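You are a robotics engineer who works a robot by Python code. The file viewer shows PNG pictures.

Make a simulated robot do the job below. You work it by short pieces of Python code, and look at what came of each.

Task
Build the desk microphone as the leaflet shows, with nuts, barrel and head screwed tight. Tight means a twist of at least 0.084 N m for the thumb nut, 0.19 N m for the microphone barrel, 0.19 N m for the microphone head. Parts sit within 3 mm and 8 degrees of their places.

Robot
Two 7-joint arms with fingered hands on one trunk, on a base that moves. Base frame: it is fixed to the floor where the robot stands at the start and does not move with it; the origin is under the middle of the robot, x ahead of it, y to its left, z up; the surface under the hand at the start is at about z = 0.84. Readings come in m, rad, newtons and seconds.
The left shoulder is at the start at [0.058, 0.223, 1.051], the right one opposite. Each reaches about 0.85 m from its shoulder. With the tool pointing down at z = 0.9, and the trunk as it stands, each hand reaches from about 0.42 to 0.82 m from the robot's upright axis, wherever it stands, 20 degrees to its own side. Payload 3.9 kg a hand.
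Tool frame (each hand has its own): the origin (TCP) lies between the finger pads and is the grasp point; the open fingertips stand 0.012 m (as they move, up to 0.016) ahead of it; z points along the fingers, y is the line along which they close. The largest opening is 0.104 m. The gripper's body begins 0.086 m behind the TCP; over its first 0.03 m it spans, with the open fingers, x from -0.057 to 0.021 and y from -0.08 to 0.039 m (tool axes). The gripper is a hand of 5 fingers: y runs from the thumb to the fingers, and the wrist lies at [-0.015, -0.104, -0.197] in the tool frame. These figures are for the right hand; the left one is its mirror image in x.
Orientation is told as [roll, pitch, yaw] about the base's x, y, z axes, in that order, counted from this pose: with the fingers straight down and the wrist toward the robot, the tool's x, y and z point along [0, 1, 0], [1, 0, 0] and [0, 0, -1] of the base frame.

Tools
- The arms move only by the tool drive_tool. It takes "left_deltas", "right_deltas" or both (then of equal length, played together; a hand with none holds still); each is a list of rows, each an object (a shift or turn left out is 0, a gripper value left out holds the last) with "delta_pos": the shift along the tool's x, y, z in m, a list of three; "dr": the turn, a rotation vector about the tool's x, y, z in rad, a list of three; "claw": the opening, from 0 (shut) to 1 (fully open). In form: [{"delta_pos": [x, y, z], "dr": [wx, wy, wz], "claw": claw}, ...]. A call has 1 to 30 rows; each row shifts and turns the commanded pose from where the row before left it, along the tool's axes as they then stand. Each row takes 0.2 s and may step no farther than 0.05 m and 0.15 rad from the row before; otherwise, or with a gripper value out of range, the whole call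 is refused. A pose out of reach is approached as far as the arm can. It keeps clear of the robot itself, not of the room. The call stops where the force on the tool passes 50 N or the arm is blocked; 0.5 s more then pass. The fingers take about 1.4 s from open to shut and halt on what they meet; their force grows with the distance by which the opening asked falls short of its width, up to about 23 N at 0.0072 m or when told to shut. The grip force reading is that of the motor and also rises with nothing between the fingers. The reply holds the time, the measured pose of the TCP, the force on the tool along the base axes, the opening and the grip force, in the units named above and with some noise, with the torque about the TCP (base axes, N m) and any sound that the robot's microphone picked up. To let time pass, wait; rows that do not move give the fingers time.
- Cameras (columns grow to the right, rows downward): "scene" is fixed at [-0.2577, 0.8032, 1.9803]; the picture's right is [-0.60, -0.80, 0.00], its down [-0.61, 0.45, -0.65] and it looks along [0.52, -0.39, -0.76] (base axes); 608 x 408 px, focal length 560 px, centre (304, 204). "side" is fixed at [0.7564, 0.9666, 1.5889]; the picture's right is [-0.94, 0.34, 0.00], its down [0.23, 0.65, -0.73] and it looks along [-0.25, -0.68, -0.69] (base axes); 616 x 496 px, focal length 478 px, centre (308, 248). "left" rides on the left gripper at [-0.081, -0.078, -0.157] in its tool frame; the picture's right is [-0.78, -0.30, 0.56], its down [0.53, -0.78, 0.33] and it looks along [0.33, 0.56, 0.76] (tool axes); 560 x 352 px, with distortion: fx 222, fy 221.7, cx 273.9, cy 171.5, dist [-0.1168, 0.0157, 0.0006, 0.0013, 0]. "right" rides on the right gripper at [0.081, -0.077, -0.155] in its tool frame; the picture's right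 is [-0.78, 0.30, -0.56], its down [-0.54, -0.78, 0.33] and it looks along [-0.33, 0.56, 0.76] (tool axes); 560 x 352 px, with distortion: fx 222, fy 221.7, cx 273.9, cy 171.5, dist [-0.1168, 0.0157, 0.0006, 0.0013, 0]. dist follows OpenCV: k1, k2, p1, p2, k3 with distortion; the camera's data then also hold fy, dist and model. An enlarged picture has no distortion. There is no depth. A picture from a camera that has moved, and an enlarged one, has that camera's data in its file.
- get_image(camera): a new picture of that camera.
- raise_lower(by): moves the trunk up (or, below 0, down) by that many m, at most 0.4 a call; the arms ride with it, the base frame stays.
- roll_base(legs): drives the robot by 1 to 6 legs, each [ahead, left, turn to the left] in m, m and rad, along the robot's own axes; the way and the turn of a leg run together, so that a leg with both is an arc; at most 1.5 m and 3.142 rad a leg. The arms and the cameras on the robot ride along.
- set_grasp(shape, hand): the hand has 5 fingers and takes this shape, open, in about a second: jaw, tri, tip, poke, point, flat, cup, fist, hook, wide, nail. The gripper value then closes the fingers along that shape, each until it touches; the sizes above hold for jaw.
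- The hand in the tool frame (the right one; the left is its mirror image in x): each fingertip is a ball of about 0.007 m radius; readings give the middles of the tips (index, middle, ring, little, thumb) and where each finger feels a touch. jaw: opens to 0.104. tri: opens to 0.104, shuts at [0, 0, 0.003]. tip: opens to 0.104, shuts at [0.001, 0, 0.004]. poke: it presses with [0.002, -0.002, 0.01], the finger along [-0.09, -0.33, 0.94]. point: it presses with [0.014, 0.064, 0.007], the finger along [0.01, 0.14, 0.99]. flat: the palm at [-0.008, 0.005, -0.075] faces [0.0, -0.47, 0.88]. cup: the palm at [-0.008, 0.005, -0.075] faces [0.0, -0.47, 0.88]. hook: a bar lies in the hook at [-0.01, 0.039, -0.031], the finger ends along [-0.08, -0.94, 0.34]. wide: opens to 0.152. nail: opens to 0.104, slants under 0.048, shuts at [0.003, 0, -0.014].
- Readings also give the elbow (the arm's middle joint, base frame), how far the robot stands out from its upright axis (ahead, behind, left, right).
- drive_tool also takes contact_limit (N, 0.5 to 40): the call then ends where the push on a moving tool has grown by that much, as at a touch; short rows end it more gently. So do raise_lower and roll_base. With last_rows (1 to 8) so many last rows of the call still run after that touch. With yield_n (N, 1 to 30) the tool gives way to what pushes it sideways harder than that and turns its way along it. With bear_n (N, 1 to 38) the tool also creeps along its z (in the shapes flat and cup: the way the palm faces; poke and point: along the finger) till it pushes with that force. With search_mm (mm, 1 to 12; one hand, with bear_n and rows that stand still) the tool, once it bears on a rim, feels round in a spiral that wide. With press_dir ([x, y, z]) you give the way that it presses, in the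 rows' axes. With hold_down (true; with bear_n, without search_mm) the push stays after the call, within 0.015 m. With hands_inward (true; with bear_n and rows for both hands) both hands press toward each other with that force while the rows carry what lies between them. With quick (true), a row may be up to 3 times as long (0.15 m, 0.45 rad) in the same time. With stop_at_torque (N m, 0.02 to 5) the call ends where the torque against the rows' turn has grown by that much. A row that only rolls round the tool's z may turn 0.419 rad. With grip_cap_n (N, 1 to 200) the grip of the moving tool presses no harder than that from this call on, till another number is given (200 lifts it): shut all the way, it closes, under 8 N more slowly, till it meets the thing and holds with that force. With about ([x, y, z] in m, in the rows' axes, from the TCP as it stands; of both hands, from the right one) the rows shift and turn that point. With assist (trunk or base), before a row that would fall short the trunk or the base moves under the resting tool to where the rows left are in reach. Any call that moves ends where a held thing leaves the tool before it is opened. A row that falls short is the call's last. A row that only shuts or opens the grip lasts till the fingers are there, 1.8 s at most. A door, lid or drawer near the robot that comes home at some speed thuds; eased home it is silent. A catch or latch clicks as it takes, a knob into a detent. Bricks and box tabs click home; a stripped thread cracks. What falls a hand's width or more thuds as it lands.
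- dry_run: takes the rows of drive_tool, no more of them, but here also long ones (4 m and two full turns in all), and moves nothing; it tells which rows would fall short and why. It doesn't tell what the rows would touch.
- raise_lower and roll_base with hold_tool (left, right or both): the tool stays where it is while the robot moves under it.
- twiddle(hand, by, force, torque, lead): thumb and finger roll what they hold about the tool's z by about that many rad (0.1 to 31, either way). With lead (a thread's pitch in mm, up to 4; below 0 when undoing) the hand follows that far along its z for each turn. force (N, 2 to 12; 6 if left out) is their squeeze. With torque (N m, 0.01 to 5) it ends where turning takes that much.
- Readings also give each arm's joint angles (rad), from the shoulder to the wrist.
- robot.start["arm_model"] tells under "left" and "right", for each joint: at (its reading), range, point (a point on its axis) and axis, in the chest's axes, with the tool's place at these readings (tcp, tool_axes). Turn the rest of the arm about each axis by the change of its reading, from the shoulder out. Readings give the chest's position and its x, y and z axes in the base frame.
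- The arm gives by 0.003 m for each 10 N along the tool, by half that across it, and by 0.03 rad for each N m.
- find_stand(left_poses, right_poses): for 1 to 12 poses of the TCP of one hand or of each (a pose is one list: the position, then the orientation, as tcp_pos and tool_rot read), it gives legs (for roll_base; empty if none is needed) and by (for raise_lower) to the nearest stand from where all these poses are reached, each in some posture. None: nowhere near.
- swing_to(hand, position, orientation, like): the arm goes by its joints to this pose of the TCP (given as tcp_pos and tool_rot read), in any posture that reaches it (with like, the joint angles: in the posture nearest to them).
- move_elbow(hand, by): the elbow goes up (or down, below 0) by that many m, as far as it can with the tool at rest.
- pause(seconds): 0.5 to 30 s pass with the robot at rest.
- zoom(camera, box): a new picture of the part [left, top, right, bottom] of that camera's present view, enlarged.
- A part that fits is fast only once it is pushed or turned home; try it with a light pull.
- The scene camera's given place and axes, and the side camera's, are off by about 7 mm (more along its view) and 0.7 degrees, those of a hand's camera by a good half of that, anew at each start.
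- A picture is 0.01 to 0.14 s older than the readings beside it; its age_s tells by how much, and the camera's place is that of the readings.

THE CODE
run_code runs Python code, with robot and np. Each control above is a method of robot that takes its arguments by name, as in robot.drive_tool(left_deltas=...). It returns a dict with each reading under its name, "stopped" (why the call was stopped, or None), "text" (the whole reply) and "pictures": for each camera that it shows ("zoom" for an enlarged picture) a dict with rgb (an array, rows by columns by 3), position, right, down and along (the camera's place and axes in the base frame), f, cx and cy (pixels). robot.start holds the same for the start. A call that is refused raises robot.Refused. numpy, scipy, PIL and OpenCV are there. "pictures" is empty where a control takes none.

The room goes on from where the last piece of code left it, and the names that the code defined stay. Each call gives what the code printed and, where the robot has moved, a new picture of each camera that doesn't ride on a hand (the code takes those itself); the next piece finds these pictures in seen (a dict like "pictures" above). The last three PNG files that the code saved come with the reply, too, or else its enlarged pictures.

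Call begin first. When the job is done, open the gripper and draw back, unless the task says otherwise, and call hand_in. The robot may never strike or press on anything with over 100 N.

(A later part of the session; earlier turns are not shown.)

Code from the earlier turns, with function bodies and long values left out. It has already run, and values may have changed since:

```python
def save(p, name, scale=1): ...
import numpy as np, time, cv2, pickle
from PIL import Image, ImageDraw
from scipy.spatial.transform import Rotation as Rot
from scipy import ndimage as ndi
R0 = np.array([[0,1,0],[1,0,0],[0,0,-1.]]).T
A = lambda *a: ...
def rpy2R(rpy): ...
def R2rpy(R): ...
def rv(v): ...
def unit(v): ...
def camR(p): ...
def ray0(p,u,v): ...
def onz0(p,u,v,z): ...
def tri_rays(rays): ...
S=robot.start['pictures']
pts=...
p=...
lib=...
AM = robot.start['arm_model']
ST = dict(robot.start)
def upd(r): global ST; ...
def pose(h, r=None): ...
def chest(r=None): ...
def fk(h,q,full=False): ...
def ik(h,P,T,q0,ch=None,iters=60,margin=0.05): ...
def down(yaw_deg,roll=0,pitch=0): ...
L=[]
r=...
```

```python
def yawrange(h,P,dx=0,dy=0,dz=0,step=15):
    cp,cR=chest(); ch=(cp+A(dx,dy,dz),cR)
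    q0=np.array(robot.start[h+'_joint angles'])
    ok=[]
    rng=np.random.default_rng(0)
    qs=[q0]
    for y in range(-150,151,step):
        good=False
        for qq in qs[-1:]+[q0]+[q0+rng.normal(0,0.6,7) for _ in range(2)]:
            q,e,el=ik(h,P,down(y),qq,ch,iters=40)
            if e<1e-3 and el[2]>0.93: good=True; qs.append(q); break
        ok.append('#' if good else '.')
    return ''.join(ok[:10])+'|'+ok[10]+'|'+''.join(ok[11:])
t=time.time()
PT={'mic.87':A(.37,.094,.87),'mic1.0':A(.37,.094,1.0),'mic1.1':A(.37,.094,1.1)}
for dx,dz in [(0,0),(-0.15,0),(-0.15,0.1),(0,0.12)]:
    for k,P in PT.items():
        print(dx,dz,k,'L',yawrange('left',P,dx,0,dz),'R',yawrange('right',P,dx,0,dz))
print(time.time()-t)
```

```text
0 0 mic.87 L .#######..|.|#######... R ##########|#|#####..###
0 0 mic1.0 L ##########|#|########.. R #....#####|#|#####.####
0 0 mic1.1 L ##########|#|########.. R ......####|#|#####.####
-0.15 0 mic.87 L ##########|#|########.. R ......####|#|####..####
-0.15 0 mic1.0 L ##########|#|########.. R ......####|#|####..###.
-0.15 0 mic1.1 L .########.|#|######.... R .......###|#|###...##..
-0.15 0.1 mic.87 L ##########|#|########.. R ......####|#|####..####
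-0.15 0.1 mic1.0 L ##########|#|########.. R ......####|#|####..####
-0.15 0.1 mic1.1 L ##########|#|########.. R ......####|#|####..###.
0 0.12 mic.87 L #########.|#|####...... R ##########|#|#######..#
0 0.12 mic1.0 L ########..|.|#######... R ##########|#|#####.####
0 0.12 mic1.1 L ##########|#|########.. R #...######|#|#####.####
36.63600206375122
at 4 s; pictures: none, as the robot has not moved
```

```python
lib = r'''
CAL = {c:np.zeros(6) for c in ['scene','side','left','right']}   # rotvec, shift in camera axes
FULL={'scene':(608,408),'side':(616,496),'left':(560,352),'right':(560,352)}
def cpose(p, cal=None):
    c=(cal or CAL)[p['cam']]
    if '_R' not in p: p['_R']=camR(p)
    R=p['_R']; return np.array(p['position'],float)+R@c[3:6], R@rv(c[:3])
def proj(p,X,cal=None):
    o,R=cpose(p,cal); Y=(np.asarray(X,float)-o)@R
    x=Y[...,0]/Y[...,2]; y=Y[...,1]/Y[...,2]
    if p.get('dist') is not None:
        k1,k2,p1,p2,k3=p['dist']; r2=x*x+y*y; s=1+k1*r2+k2*r2*r2
        x,y = x*s+2*p1*x*y+p2*(r2+2*x*x), y*s+p1*(r2+2*y*y)+2*p2*x*y
    return np.stack([p['f']*x+p['cx'], p.get('fy',p['f'])*y+p['cy']],-1)
def ray(p,u,v,cal=None):
    o,R=cpose(p,cal)
    x=(u-p['cx'])/p['f']; y=(v-p['cy'])/p.get('fy',p['f'])
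    if p.get('dist') is not None:
        x,y = cv2.undistortPointsIter(np.array([[[x,y]]],float),np.eye(3),np.array(p['dist'],float),None,None,(3,30,1e-9))[0,0]
    return o, unit(R@A(x,y,1))
def onz(p,u,v,z):
    o,d=ray(p,u,v); return o+d*(z-o[2])/d[2]
def grab(cam):
    p=dict(robot.get_image(camera=cam)['pictures'][cam]); p['cam']=cam
    if cam in ('left','right'): p['tool']=pose(cam)
    LASTP[cam]=p
    return p
LASTP={}
def look(cam,X,mag=6,base=None):
    b = base or (LASTP.get(cam) if cam in('scene','side') else None) or grab(cam)
    o,R=cpose(b)
    Y=(np.asarray(X)-o)@R
    if Y[2]<0.02 or np.hypot(Y[0],Y[1])/Y[2]>1.9: return None
    u,v=proj(b,X); W,H=FULL[cam]
    if not(0<u<W and 0<v<H): return None
    w,hh=W/mag/2,H/mag/2
    u=min(max(u,w),W-w); v=min(max(v,hh),H-hh)
    p=dict(robot.zoom(camera=cam,box=[float(u-w),float(v-hh),float(u+w),float(v+hh)])['pictures']['zoom']); p['cam']=cam
    if cam in ('left','right'): p['tool']=pose(cam)
    return p
def sheet(ims,name,cols=2,scale=1):
    ims=[np.asarray(i['rgb'] if isinstance(i,dict) else i).astype(np.uint8) for i in ims if i is not None]
    if scale!=1: ims=[cv2.resize(i,None,fx=scale,fy=scale,interpolation=cv2.INTER_CUBIC) for i in ims]
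    H=max(i.shape[0] for i in ims); W=max(i.shape[1] for i in ims); cols=min(cols,len(ims)); rows=(len(ims)+cols-1)//cols
    out=np.zeros((rows*H,cols*W,3),np.uint8)
    for k,i in enumerate(ims): out[k//cols*H:k//cols*H+i.shape[0],k%cols*W:k%cols*W+i.shape[1]]=i
    Image.fromarray(out).save(name)
def mkrows(P0,T0,P1,T1,step=0.03,astep=0.1,ease=True,nmin=1):
    w=Rot.from_matrix(T0.T@T1).as_rotvec(); d=P1-P0
    n=max(nmin,int(np.ceil(max(np.linalg.norm(d)/step,np.linalg.norm(w)/astep)-1e-9)))
    if ease and n>=3:
        wt=np.r_[0.4,np.ones(n-1),0.6,0.25]; wt=wt/wt.sum()
    else: wt=np.ones(n)/n
    rows=[];T=T0.copy()
    for x in wt:
        rows.append({'delta_pos':(T.T@d*x).tolist(),'dr':(w*x).tolist()}); T=T@rv(w*x)
    return rows
def drive(h,rows,**kw):
    r=None
    for i in range(0,len(rows),30):
        r=upd(robot.drive_tool(**{h+'_deltas':rows[i:i+30]},**kw))
        if r['stopped']: break
    return r
def st(h,r=None):
    r=r or ST
    f=r.get(h+'_mean force',r[h+'_contact_force'])
    return f"{h[0]} p={np.array(r[h+'_tcp_pos'])} rpy={np.degrees(r[h+'_tool_rot']).round(1)} F={np.array(f).round(1)} T={r[h+'_ft_torque']} w={r[h+'_grip_width']} g={r[h+'_finger_force']} stop={r['stopped']}"
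def extra(r):
    keys=('time','left_','right_','trunk travel','robot x','stands out','chest ')
    return ' | '.join(l for l in r['text'].split('\n') if l and (not l.startswith(keys) or 'touch' in l))
def dry(h,P,T=None):
    P0,T0=pose(h); T=T0 if T is None else T
    rows=mkrows(P0,T0,np.array(P,float),T,0.045,0.14,False)
    if len(rows)>30: rows=mkrows(P0,T0,np.array(P,float),T,0.09,0.28,False)
    return robot.dry_run(**{h+'_deltas':rows})
'''
open('lib2.py','w').write(lib); exec(lib)
a=look('right',A(.37,.094,.92),3); print({k:v for k,v in a.items() if k!='rgb'})
b=look('left',A(.37,.094,.92),3)
c=look('side',A(0.4969,0.676,0.8489),6)
d=look('scene',A(0.4969,0.676,0.8489),6)
sheet([a,b,c,d],'a.png')
r=dry('right',A(0.45,-0.1,1.15)); print(r)
```

```text
{'position': array([0.2922, 0.0829, 1.3326]), 'right': array([ 0.2968, -0.7757,  0.5569]), 'down': array([-0.7764, -0.5356, -0.3321]), 'along': array([ 0.5559, -0.3338, -0.7613]), 'f': 545.4, 'cx': 647.3, 'cy': 51.7, 'age_s': 0.042, 'cam': 'right', 'tool': (array([0.3698, 0.002 , 1.1762]), array([[-0.   ,  1.   , -0.002],
       [ 1.   ,  0.   , -0.001],
       [-0.001, -0.002, -1.   ]]))}
{'stopped': None, 'text': 'every row is in reach\nright fingertips at the last pose, as now bent (base frame): [[0.507, -0.096, 1.147], [0.508, -0.113, 1.146], [0.508, -0.13, 1.15], [0.506, -0.145, 1.169], [0.39, -0.102, 1.148]]', 'every row is in reach': '', 'right fingertips at the last pose, as now bent (base frame)': [[0.507, -0.096, 1.147], [0.508, -0.113, 1.146], [0.508, -0.13, 1.15], [0.506, -0.145, 1.169], [0.39, -0.102, 1.148]], 'pictures': {}}
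at 4 s; pictures: scene, side, a.png
```

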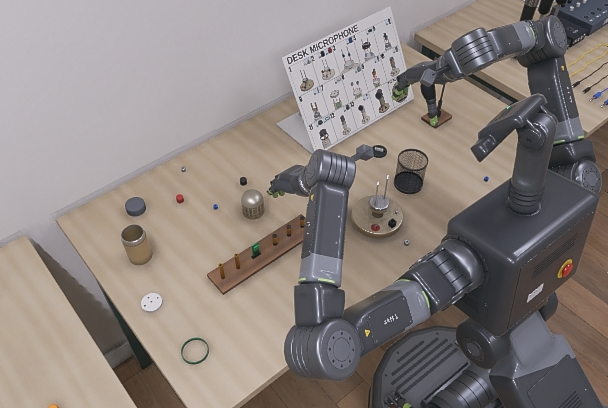

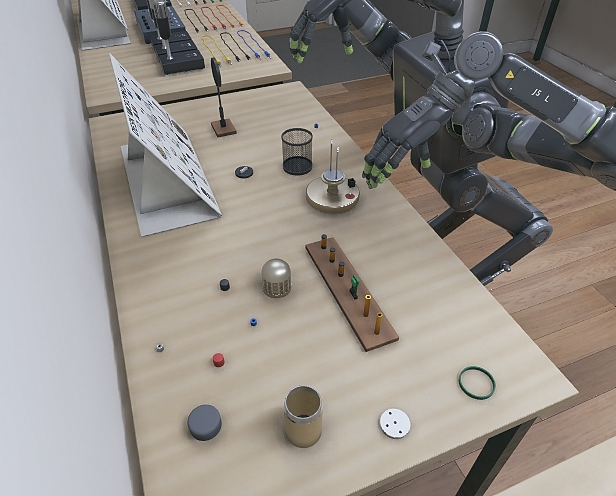

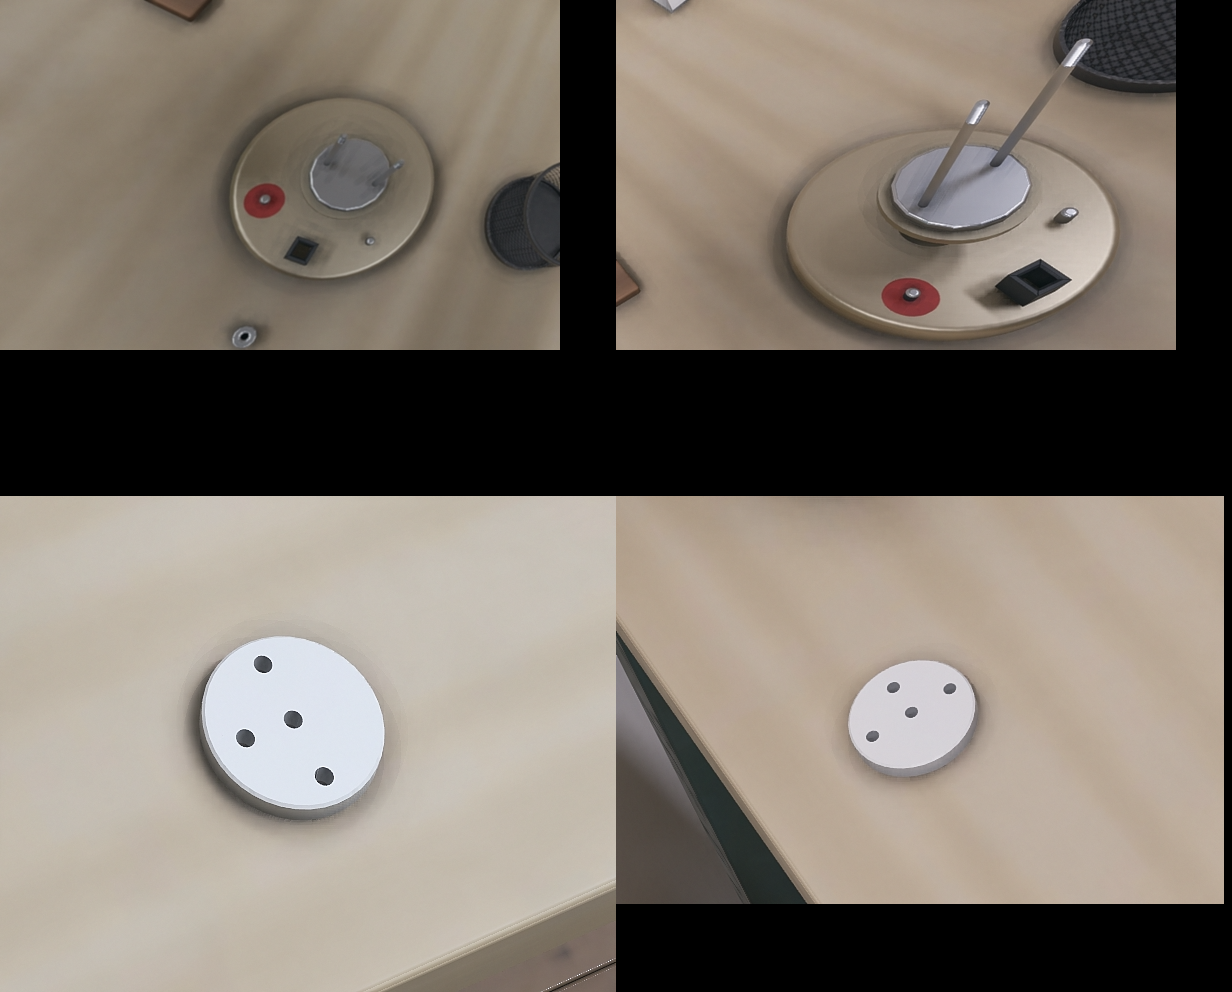

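```python
lib = r'''
def goto(h,P,T=None,step=0.03,astep=0.1,fix=0,tol=0.0004,check=True,quiet=False,**kw):
    P0,T0=pose(h); P=np.array(P,float); T=T0 if T is None else T
    if check and (np.linalg.norm(P-P0)>0.03 or Rot.from_matrix(T0.T@T).magnitude()>0.15):
        d=dry(h,P,T)
        if not d['text'].startswith('every row is in reach'):
            print('DRY:',d['text']); raise RuntimeError('out of reach')
    r=drive(h,mkrows(P0,T0,P,T,step,astep),**kw)
    for k in range(fix):
        if r['stopped']: break
        P0,T0=pose(h)
        if np.linalg.norm(P-P0)<tol and Rot.from_matrix(T0.T@T).magnitude()<0.004: break
        r=drive(h,mkrows(P0,T0,P,T,step,astep)+[{}],**kw)
    if not quiet or r['stopped']: print(st(h),extra(r))
    return r
'''
open('lib3.py','w').write(lib); exec(lib)
goto('right',A(0.54,-0.2,1.10),down(0))
r=upd(robot.pause(seconds=0.5)); print(st('right'))
r=drive('right',[{}]); print(st('right'))
r=drive('right',[{}]); print(st('right'))
p=grab('right'); save(p,'a.png',2)
```

```text
r p=[ 0.5384 -0.2007  1.103 ] rpy=[-0.1  0.1  0.1] F=[-0.1  0.4  0. ] T=[0.01, -0.03, 0.05] w=0.1037 g=0.0 stop=None right joints allow a turn about the tool's z of: [1.92, -0.524]
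r p=[ 0.5384 -0.2007  1.103 ] rpy=[-0.1  0.1  0. ] F=[-0.1 -0.  -0.5] T=[-0.01, -0.02, 0.03] w=0.1037 g=0.1 stop=None
r p=[ 0.5384 -0.2007  1.1029] rpy=[-0.1  0.1  0. ] F=[0.3 0.3 0.1] T=[-0.02, -0.02, 0.0] w=0.1037 g=0.1 stop=None
r p=[ 0.5384 -0.2007  1.1029] rpy=[-0.1  0.1  0. ] F=[-0.2  0.  -0.5] T=[-0.03, 0.0, 0.02] w=0.1037 g=0.0 stop=None
at 9 s; pictures: scene, side, a.png
```

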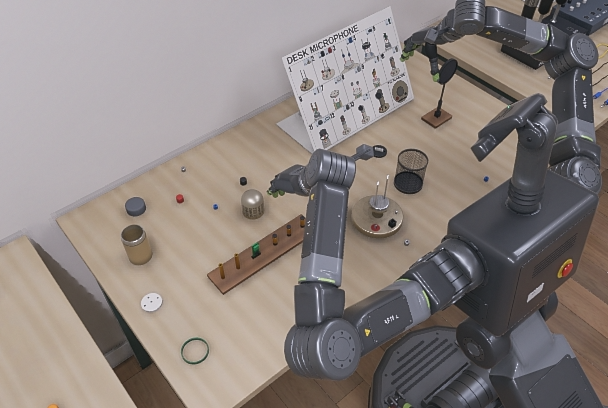

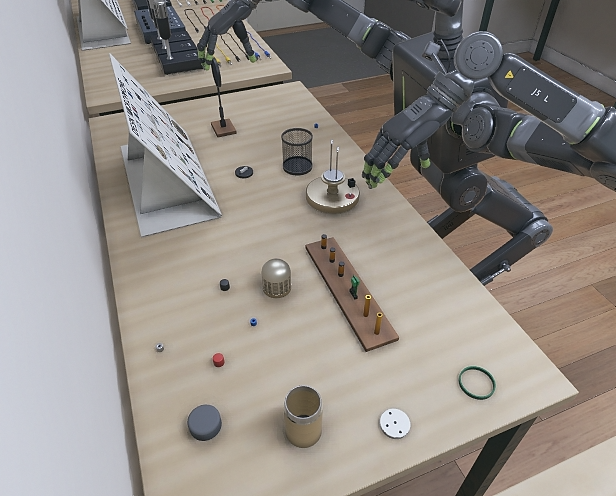

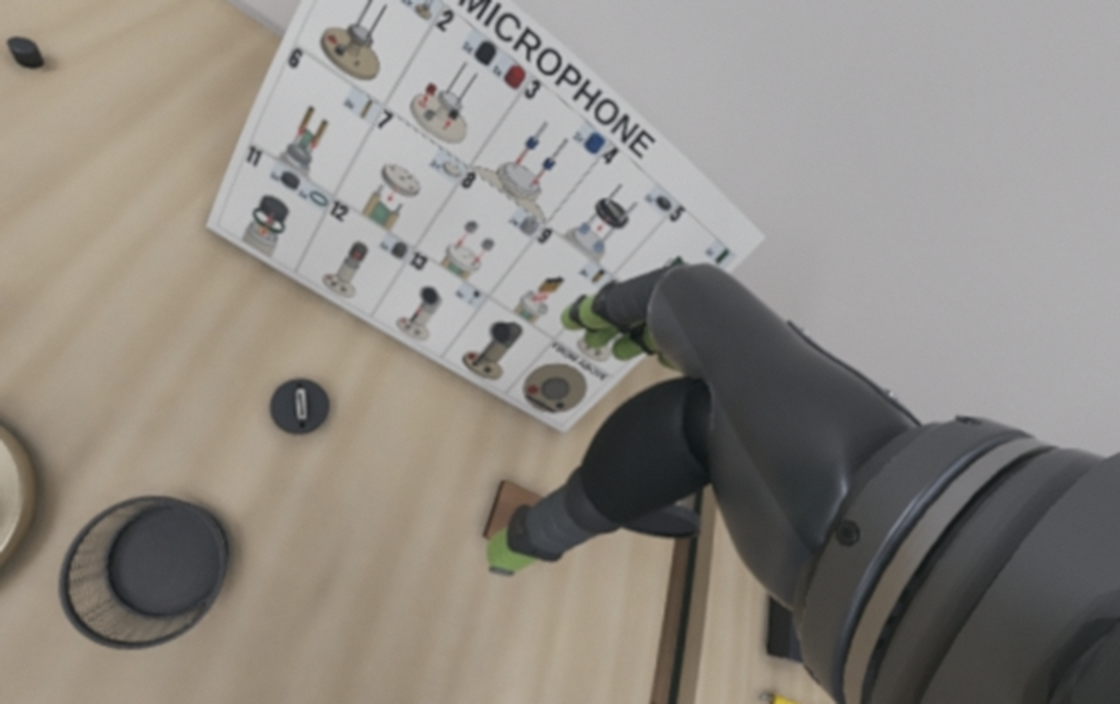

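```python
def zb(cam,u,v,mag=6):
    W,H=FULL[cam]; w,hh=W/mag/2,H/mag/2
    p=dict(robot.zoom(camera=cam,box=[float(u-w),float(v-hh),float(u+w),float(v+hh)])['pictures']['zoom']); p['cam']=cam
    if cam in ('left','right'): p['tool']=pose(cam)
    return p
def rotim(p,ang): return np.array(Image.fromarray(p['rgb']).resize((1120,704),Image.BICUBIC).rotate(ang,Image.BICUBIC))
a=zb('right',268,148); b=zb('right',276,190); c=zb('right',232,128)
save(rotim(a,35),'a.png'); save(rotim(b,35),'b.png')
d=zb('scene',385,85); save(d,'c.png',2)
```

```text
at 9 s; pictures: a.png, b.png, c.png
```

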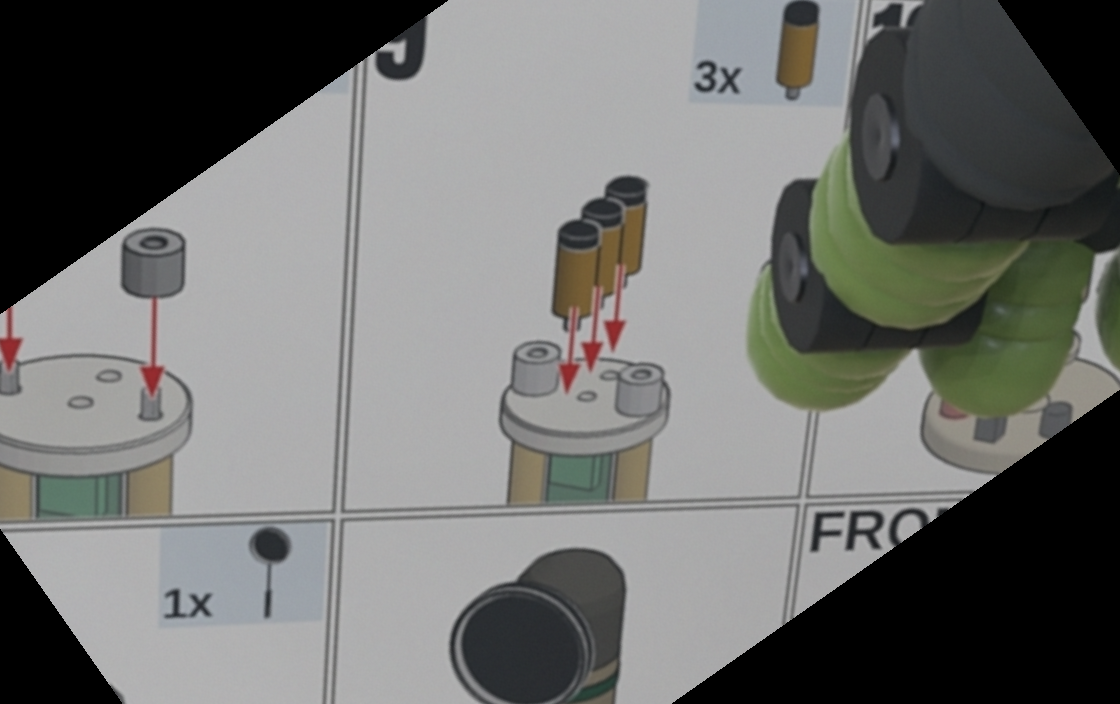

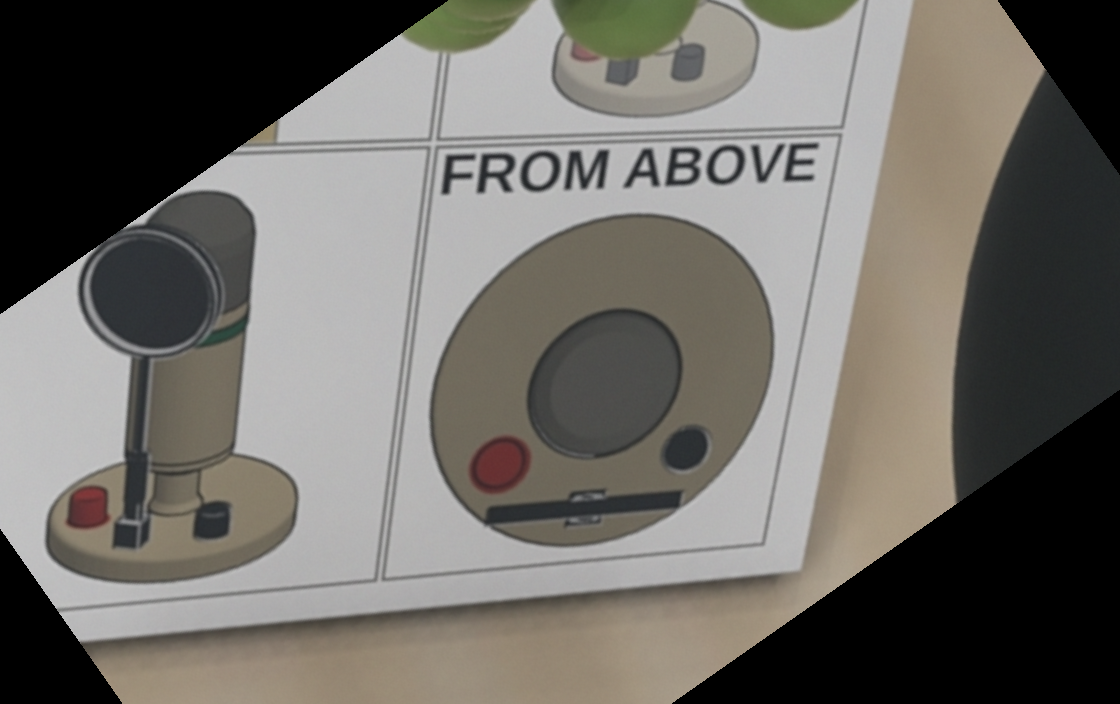

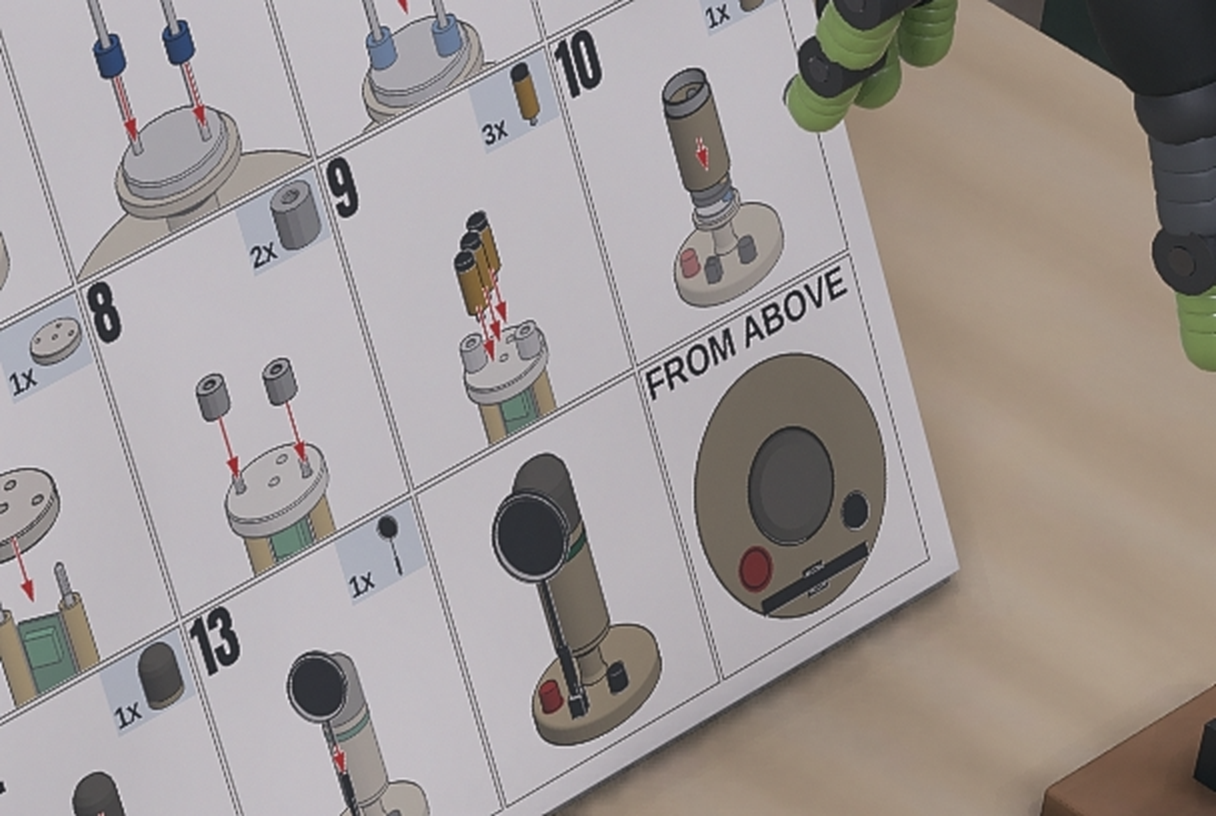

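```python
lib = r'''
def chroma(rgb,kind):
    f=rgb.astype(float); r,g,b=f[...,0],f[...,1],f[...,2]
    if kind=='blue': return (b-r)-18
    if kind=='red': return (r-g)-0.22*(r+g)/2-14
    if kind=='green': return (g-r)-6
def blob(p,X,kind,rad,tol=0.02):
    if p is None: return None
    m=ndi.gaussian_filter(chroma(p['rgb'],kind),0.7)>0
    m=ndi.binary_fill_holes(m); lab,n=ndi.label(m)
    o,R=cpose(p); z=((X-o)@R)[2]; s=p['f']/z; uv=proj(p,X); best=None
    for i,sl in enumerate(ndi.find_objects(lab)):
        mm=lab==i+1; a=mm.sum()
        if a<1.6*(rad*s)**2 or a>16*(rad*s)**2: continue
        if sl[0].start==0 or sl[1].start==0 or sl[0].stop==m.shape[0] or sl[1].stop==m.shape[1]: continue
        yy,xx=np.nonzero(mm); c=A(xx.mean()+PIXO,yy.mean()+PIXO); d=np.linalg.norm(c-uv)
        if d<tol*s*1.5 and (best is None or d<best[0]): best=(d,c,mm)
    if best is None: return None
    p['mask']=best[2]
    return best[1]
PIXO=0.0
def crop(p,uv,half=60,out=240,marks=()):
    M=np.array([[out/(2*half),0,-(uv[0]-half)*out/(2*half)],[0,out/(2*half),-(uv[1]-half)*out/(2*half)]])
    im=cv2.warpAffine(p['rgb'],M,(out,out),flags=cv2.INTER_CUBIC)
    for m in marks:
        q=M@np.r_[m,1]; cv2.drawMarker(im,(int(round(q[0])),int(round(q[1]))),(255,255,0),cv2.MARKER_CROSS,8,1)
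    return im
FEAT={'blue2':[A(0.287,-0.24,0.846),'blue',0.005],'blue1':[A(0.657,0.4076,0.846),'blue',0.005],'red':[A(0.74,0.467,0.849),'red',0.008],'ring':[A(0.33,0.6565,0.843),'green',0.027],'reddot':[A(0.339,0.13,0.862),'red',0.011]}
OBS=[]
def observe(cam,names,tag=''):
    b=grab(cam); got=[]
    for n in names:
        X,kind,rad=FEAT[n]
        p=look(cam,X,6 if n!='ring' or cam in('side','scene') else 3,b)
        uv=blob(p,X,kind,rad)
        if uv is not None: OBS.append(dict(p=p,n=n,uv=uv,tag=tag)); got.append(n)
    return got
def showobs(obs,name,cols=8):
    ims=[]
    for o in obs:
        p=o['p']; X=FEAT[o['n']][0]; oo,R=cpose(p); s=p['f']/((X-oo)@R)[2]
        q=dict(p); im=p['rgb'].copy(); e=p['mask']^ndi.binary_erosion(p['mask']); im[e]=(255,255,255); q['rgb']=im
        ims.append(crop(q,o['uv'],FEAT[o['n']][2]*s*2.2,150,[o['uv']]))
    sheet(ims,name,cols)
'''
open('lib4.py','w').write(lib); exec(lib)
for c in ['side','scene','left','right']: print(c,observe(c,list(FEAT),'s0'))
goto('right',A(0.38,-0.24,1.10),down(0)); print(observe('right',['blue2','reddot'],'s0'))
for P,T in [(A(0.33,-0.26,0.95),down(0)),(A(0.29,-0.24,0.89),down(0)),(A(0.29,-0.24,0.89),down(40)),(A(0.29,-0.24,0.89),down(-40))]:
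    print(dry('right',P,T)['text'])
showobs(OBS,'a.png')
```

```text
side ['blue2', 'blue1', 'red', 'ring', 'reddot']
scene ['blue2', 'blue1', 'red', 'ring', 'reddot']
left ['blue1', 'red', 'ring', 'reddot']
right []
r p=[ 0.3816 -0.2422  1.0966] rpy=[0. 0. 0.] F=[ 0.2  0.5 -0.2] T=[0.03, -0.01, 0.01] w=0.1037 g=0.0 stop=None right joints allow a turn about the tool's z of: [2.269, -0.698]
['blue2']
right hand would fall short: row 3, 4 (row 3: joint 4 at its end (1 is at the shoulder); short by 0.008 m and 0.0 rad; the last pose is in reach with the trunk moved by -0.1 m; with assist the robot looks for a place from which the rows are in reach)
right fingertips at the last pose, as now bent (base frame): [[0.388, -0.252, 0.947], [0.389, -0.269, 0.946], [0.389, -0.286, 0.95], [0.387, -0.301, 0.969], [0.271, -0.258, 0.948]]
right hand would fall short: row 3, 4, 5, 6 (row 3: joint 4 at its end (1 is at the shoulder); short by 0.011 m and 0.0 rad; the last pose is in reach with the trunk moved by 0.2 m; with assist the robot looks for a place from which the rows are in reach)
right fingertips at the last pose, as now bent (base frame): [[0.348, -0.232, 0.887], [0.349, -0.249, 0.886], [0.349, -0.266, 0.89], [0.347, -0.281, 0.909], [0.231, -0.238, 0.888]]
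right hand would fall short: row 4, 5, 6 (row 4: joint 4 at its end (1 is at the shoulder); short by 0.026 m and 0.087 rad; the last pose is in reach with the trunk moved by -0.15 m; with assist the robot looks for a place from which the rows are in reach)
right fingertips at the last pose, as now bent (base frame): [[0.33, -0.196, 0.887], [0.342, -0.208, 0.886], [0.353, -0.222, 0.89], [0.361, -0.234, 0.909], [0.245, -0.276, 0.888]]
right hand would fall short: row 3, 4, 5, 6 (row 3: joint 4 at its end (1 is at the shoulder); short by 0.014 m and 0.035 rad; the last pose is in reach with the trunk moved by -0.15 m; with assist the robot looks for a place from which the rows are in reach)
right fingertips at the last pose, as now bent (base frame): [[0.338, -0.271, 0.887], [0.328, -0.284, 0.886], [0.317, -0.297, 0.89], [0.306, -0.308, 0.909], [0.245, -0.2, 0.888]]
at 11 s; pictures: scene, side, a.png
```

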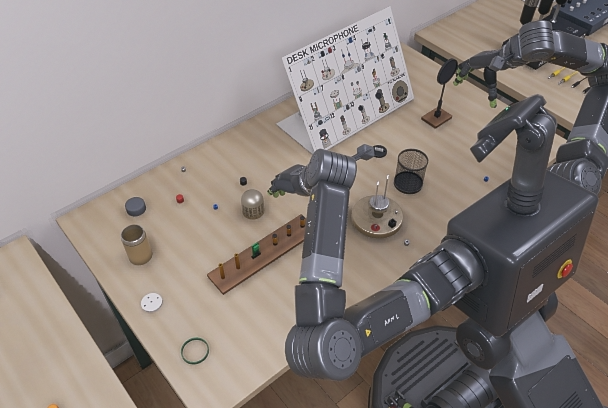

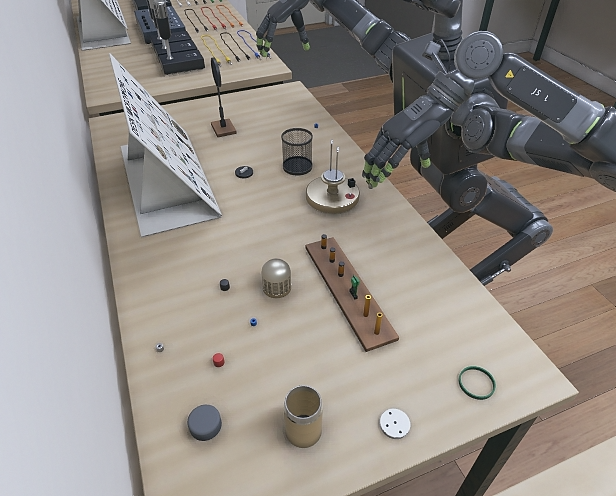

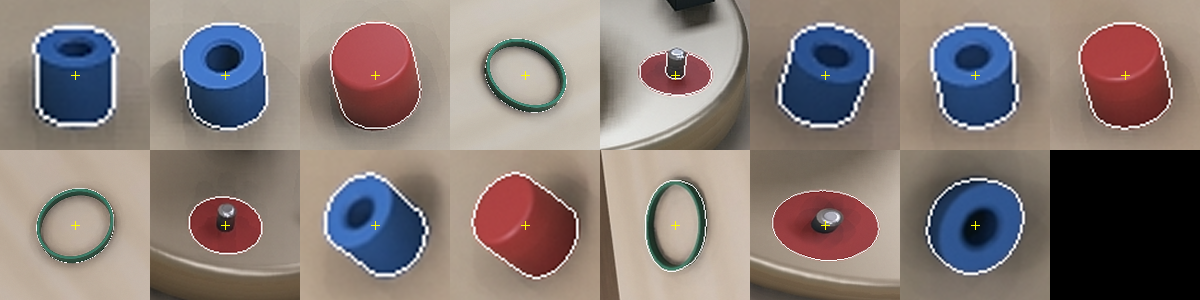

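```python
lib = r'''
def blob(p,X,kind,rad,tol=0.02):
    if p is None: return None
    m=ndi.gaussian_filter(chroma(p['rgb'],kind),0.7)>0
    m=ndi.binary_fill_holes(m); lab,n=ndi.label(m)
    o,R=cpose(p); z=((X-o)@R)[2]; s=p['f']/z; uv=proj(p,X); best=None
    for i,sl in enumerate(ndi.find_objects(lab)):
        mm=lab==i+1; a=mm.sum()
        if a<1.6*(rad*s)**2 or a>16*(rad*s)**2: continue
        if sl[0].start==0 or sl[1].start==0 or sl[0].stop==m.shape[0] or sl[1].stop==m.shape[1]: continue
        yy,xx=np.nonzero(mm); hull=cv2.convexHull(np.c_[xx,yy].astype(np.int32)); M=cv2.moments(hull)
        c=A(M['m10']/M['m00']+PIXO,M['m01']/M['m00']+PIXO); d=np.linalg.norm(c-uv)
        if d<tol*s*1.5 and (best is None or d<best[0]): best=(d,c,mm)
    if best is None: return None
    p['mask']=best[2]
    return best[1]
'''
open('lib4.py','a').write(lib); exec(lib)
for o in OBS:
    X,kind,rad=FEAT[o['n']]; o['uv']=blob(o['p'],X,kind,rad)
r=upd(robot.roll_base(legs=[[-0.15,0,0]])); print(r['text'])
print(observe('left',list(FEAT),'s1'), observe('right',['blue2','reddot'],'s1'))
```

```text
time: 12.6
left_tcp_pos: [0.1975, 0.3343, 1.0902]
left_tool_rot: [-0.002, -0.006, -0.002]
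left_contact_force: [-0.6, -0.4, -0.9]
left_ft_torque: [-0.01, -0.04, -0.01]
left_grip_width: 0.1036
left_finger_force: 0.0
left_shape: jaw
left_fingertips: [[-0.0056, 0.0578, 0.0028], [0.0113, 0.0597, 0.0039], [0.0273, 0.0601, 0.0], [0.0428, 0.0573, -0.0184], [0.0007, -0.0589, 0.0018]]
left_joint angles: [0.48, 1.895, 0.438, 2.166, 1.873, -1.468, 0.705]
left_elbow: [-0.1079, 0.5311, 1.1597]
right_tcp_pos: [0.2263, -0.2427, 1.0995]
right_tool_rot: [0.001, -0.009, -0.002]
right_contact_force: [-1.5, 0.0, -1.6]
right_ft_torque: [-0.05, -0.07, -0.03]
right_grip_width: 0.1037
right_finger_force: 0.1
right_shape: jaw
right_fingertips: [[0.0057, 0.058, 0.0036], [-0.0101, 0.0583, 0.0037], [-0.0277, 0.0589, -0.0002], [-0.043, 0.0564, -0.0191], [0.0, -0.0582, 0.0024]]
right_joint angles: [2.442, 1.114, -1.405, 2.162, -1.431, 1.733, -2.08]
right_elbow: [0.0279, -0.5112, 1.1564]
trunk travel left (down, up): [-0.172, 0.219]
robot x, y, heading: [-0.1508, 0.0024, 0.001]
stands out: [0.453, 0.429, 0.608, 0.576]
chest position: [-0.1371, 0.0, 1.0545]
chest axes: [[0.9864, -0.0018, -0.1641], [0.0018, 1.0, -0.0003], [0.1641, 0.0, 0.9864]]
['blue1', 'red', 'reddot'] ['blue2']
at 13 s; pictures: scene, side, 082_zoom.png, 084_zoom.png, 085_zoom.png
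```

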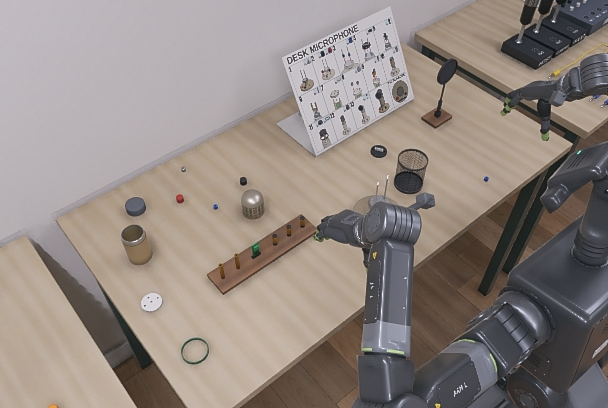

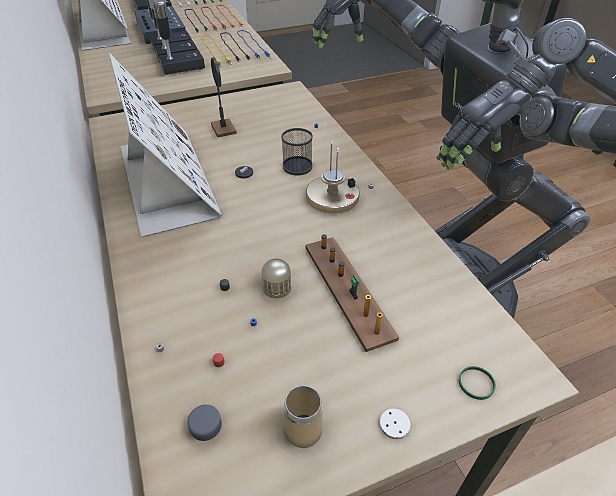

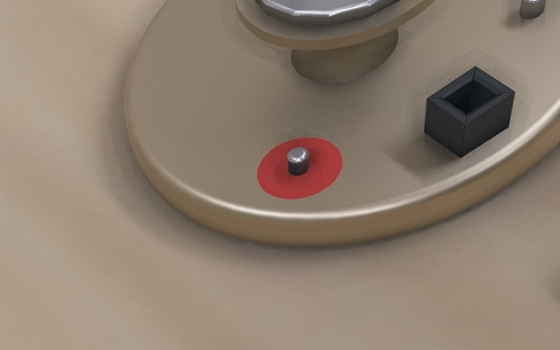

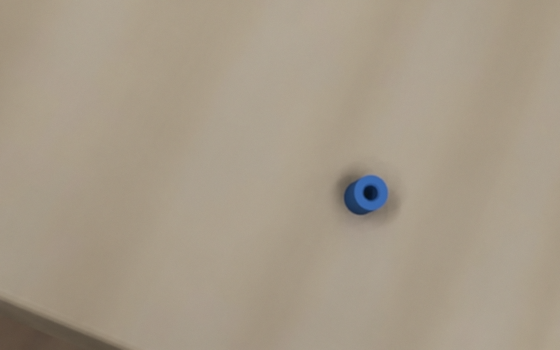

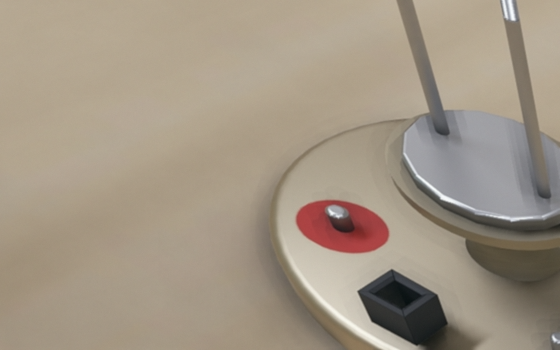

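```python
def rest(t=0.5): return upd(robot.pause(seconds=t))
OBS=[o for o in OBS if o['tag']!='s1']
rest(1.0)
print(observe('left',list(FEAT),'s1'), observe('right',['blue2','reddot'],'s1'))
n0=len(OBS)
plan=[(A(0.29,-0.24,1.0),down(0)),(A(0.29,-0.25,0.90),down(0)),(A(0.30,-0.25,0.90),down(40)),(A(0.29,-0.25,0.90),down(-35)),(A(0.29,-0.25,0.90),down(-70)),
      (A(0.27,-0.30,0.93),down(0,0,-25)),(A(0.34,-0.28,0.93),down(0,20,0)),(A(0.30,-0.25,0.92),down(0,-20,0)),(A(0.25,-0.25,1.08),down(45))]
for P,T in plan:
    try: goto('right',P,T)
    except RuntimeError: continue
    rest(); print(observe('right',['blue2','reddot'],'s1'))
showobs(OBS[n0:],'a.png')
```

```text
['blue1', 'red', 'reddot'] ['blue2']
r p=[ 0.2888 -0.2417  0.9997] rpy=[ 0.  -0.1  0. ] F=[ 0.2 -0.5 -0.2] T=[0.0, 0.03, 0.04] w=0.1037 g=0.1 stop=None right joints allow a turn about the tool's z of: [5.411, -0.698]
['blue2']
r p=[ 0.2907 -0.2483  0.9   ] rpy=[ 0.  -0.2  0. ] F=[ 0.3  0.5 -0.6] T=[-0.01, 0.0, -0.03] w=0.1037 g=0.0 stop=None right joints allow a turn about the tool's z of: [5.411, -0.698]
['blue2']
r p=[ 0.3006 -0.2495  0.9005] rpy=[ 0.2  0.2 39.8] F=[-0.2 -0.2 -0.5] T=[0.0, 0.01, 0.0] w=0.1037 g=0.0 stop=None right joints allow a turn about the tool's z of: [6.109, 0.0]
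['blue2']
r p=[ 0.2898 -0.2493  0.901 ] rpy=[  0.2   0.  -34.7] F=[1.  0.  0.5] T=[0.01, 0.0, -0.01] w=0.1037 g=0.1 stop=None right joints allow a turn about the tool's z of: [4.712, -1.222]
['blue2']
r p=[ 0.2898 -0.2497  0.9005] rpy=[ -0.2  -0.1 -70.4] F=[-0.6 -0.1  0.3] T=[0.03, 0.0, 0.0] w=0.1037 g=0.1 stop=None right joints allow a turn about the tool's z of: [4.189, -1.92]
['blue2']
DRY: right hand would fall short: row 6, 7, 8, 9, 10 (row 6: joint 4 at its end (1 is at the shoulder); short by 0.003 m and 0.07 rad; the last pose is in reach with the trunk moved by 0.1 m; with assist the robot looks for a place from which the rows are in reach)
right fingertips at the last pose, as now bent (base frame): [[0.323, -0.295, 0.952], [0.324, -0.312, 0.951], [0.323, -0.329, 0.955], [0.313, -0.344, 0.971], [0.217, -0.3, 0.903]]
r p=[ 0.3402 -0.2796  0.9295] rpy=[19.9 -0.3  0.1] F=[-0.3 -0.2 -0.7] T=[-0.03, 0.02, -0.01] w=0.1037 g=0.0 stop=None right joints allow a turn about the tool's z of: [5.76, -0.349]
['blue2']
r p=[ 0.2996 -0.25    0.9214] rpy=[-19.9   0.1  -0.2] F=[ 0.2  0.3 -0.1] T=[-0.01, 0.02, 0.0] w=0.1037 g=0.1 stop=None right joints allow a turn about the tool's z of: [5.236, -0.698]
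['blue2']
r p=[ 0.2495 -0.2516  1.0794] rpy=[-0.2 -0.5 45. ] F=[-0.2  0.1  0.7] T=[-0.02, -0.01, 0.0] w=0.1037 g=0.0 stop=None right joints allow a turn about the tool's z of: [3.142, 0.0]
['blue2', 'reddot']
at 37 s; pictures: scene, side, a.png
```

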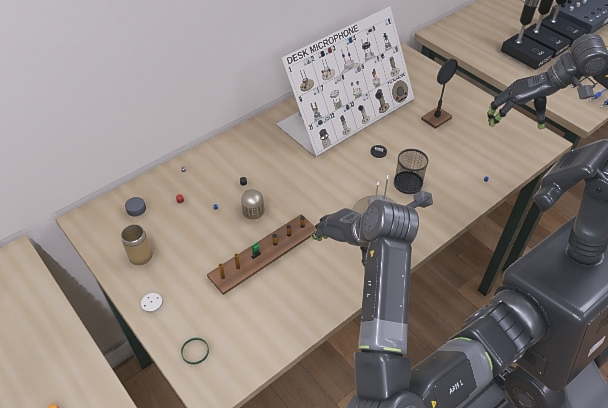

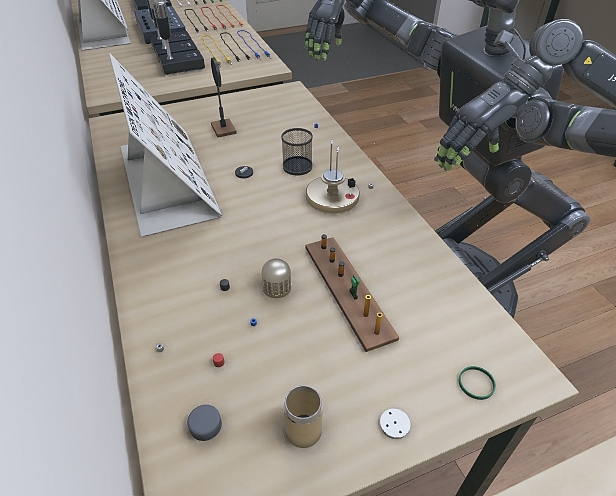

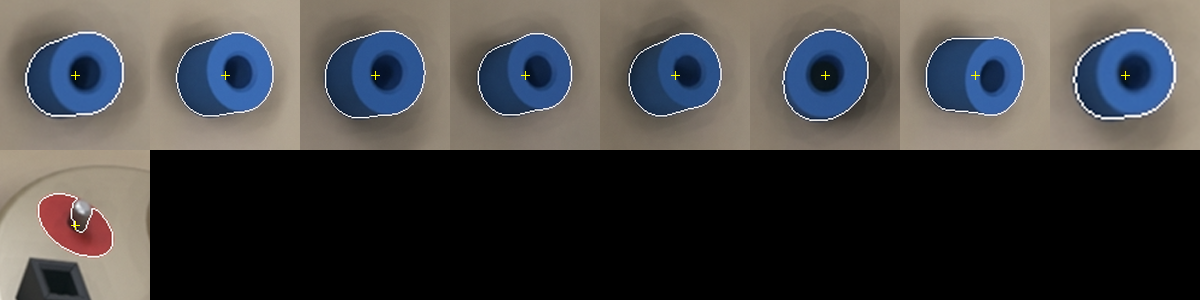

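```python
n0=len(OBS)
for P,T in [(A(0.33,-0.05,1.08),down(20)),(A(0.36,0.02,1.07),down(0)),(A(0.30,-0.2,1.1),down(0))]:
    try: goto('right',P,T,quiet=True)
    except RuntimeError: continue
    rest(); print(observe('right',['blue2','reddot','blue1','red'],'s1'))
plan=[(A(0.33,0.25,1.06),down(0)),(A(0.33,0.22,0.93),down(0)),(A(0.30,0.22,0.92),down(-40)),(A(0.32,0.23,0.92),down(40)),(A(0.36,0.25,0.96),down(0,-20,0)),(A(0.50,0.36,1.0),down(0)),(A(0.52,0.40,1.0),down(40)),(A(0.50,0.36,1.0),down(-30)),(A(0.50,0.36,1.02),down(10,20,-15)),
 (A(0.32,0.58,0.95),down(30)),(A(0.31,0.62,0.90),down(60)),(A(0.33,0.5,1.0),down(70)),(A(0.33,0.3,1.08),down(0))]
for P,T in plan:
    try: goto('left',P,T,quiet=True)
    except RuntimeError: continue
    rest(); print(st('left'),observe('left',['reddot','blue1','red','ring'],'s1'))
showobs(OBS[n0:],'a.png')
```

```text
['blue2', 'reddot', 'blue1']
['blue2', 'reddot', 'blue1']
['blue2']
l p=[0.3286 0.2503 1.0627] rpy=[-0.1  0.1 -0.1] F=[ 0.1 -0.2 -0.1] T=[0.0, -0.04, -0.02] w=0.1036 g=0.1 stop=None ['reddot', 'ring']
l p=[0.3286 0.221  0.9267] rpy=[-0.1  0.1 -0.1] F=[-0.   0.1  0.1] T=[0.0, 0.05, 0.03] w=0.1036 g=0.1 stop=None ['reddot', 'blue1', 'red']
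l p=[0.303  0.2193 0.9218] rpy=[  0.4  -0.2 -39.5] F=[-0.2  0.   0.3] T=[-0.03, 0.0, 0.02] w=0.1036 g=0.0 stop=None ['reddot']
l p=[0.3207 0.229  0.9205] rpy=[ 0.1  0.1 39.8] F=[-0.1 -0.2 -0.1] T=[0.03, 0.01, -0.01] w=0.1036 g=0.1 stop=None ['reddot', 'red']
l p=[0.3596 0.2507 0.9643] rpy=[-20.   -0.1  -0.1] F=[-0.   0.1  0.1] T=[0.01, 0.01, 0.0] w=0.1036 g=0.0 stop=None ['reddot', 'blue1', 'red']
l p=[0.4991 0.3597 0.9953] rpy=[-0.2  0.1 -0.1] F=[ 0.4 -0.1 -0.3] T=[0.01, 0.03, -0.02] w=0.1036 g=0.1 stop=None ['blue1']
l p=[0.5209 0.4004 1.0008] rpy=[ 0.  -0.2 40.1] F=[0.2 0.  0.2] T=[-0.03, 0.03, -0.02] w=0.1036 g=0.1 stop=None ['blue1', 'red', 'ring']
l p=[0.4991 0.3585 1.0009] rpy=[ -0.1   0.3 -30. ] F=[-0.4  0.1  0. ] T=[-0.01, 0.01, 0.0] w=0.1036 g=0.0 stop=None ['blue1']
l p=[0.4996 0.3589 1.0187] rpy=[ 19.8 -15.    9.8] F=[-0.2 -0.1  0.2] T=[0.01, -0.03, 0.02] w=0.1036 g=0.1 stop=None ['blue1', 'red']
l p=[0.319  0.5814 0.9527] rpy=[-0.1  0.1 30.1] F=[ 0.   0.2 -0.2] T=[-0.04, -0.01, 0.0] w=0.1036 g=0.2 stop=None ['ring']
l p=[0.3112 0.6189 0.8979] rpy=[-0.2  0.  60.3] F=[-0.6  0.1  0. ] T=[-0.02, 0.0, 0.02] w=0.1036 g=0.0 stop=None ['ring']
l p=[0.3284 0.4985 0.9999] rpy=[ 0.   0.1 69.8] F=[-0.  -0.2 -0. ] T=[0.01, 0.02, -0.03] w=0.1036 g=0.0 stop=None ['red']
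l p=[0.3324 0.3019 1.0782] rpy=[ 0.5 -0.1  0.1] F=[ 0.2 -0.2  0.3] T=[0.01, 0.01, -0.03] w=0.1036 g=0.1 stop=None ['reddot', 'blue1', 'red', 'ring']
at 87 s; pictures: scene, side, a.png
```

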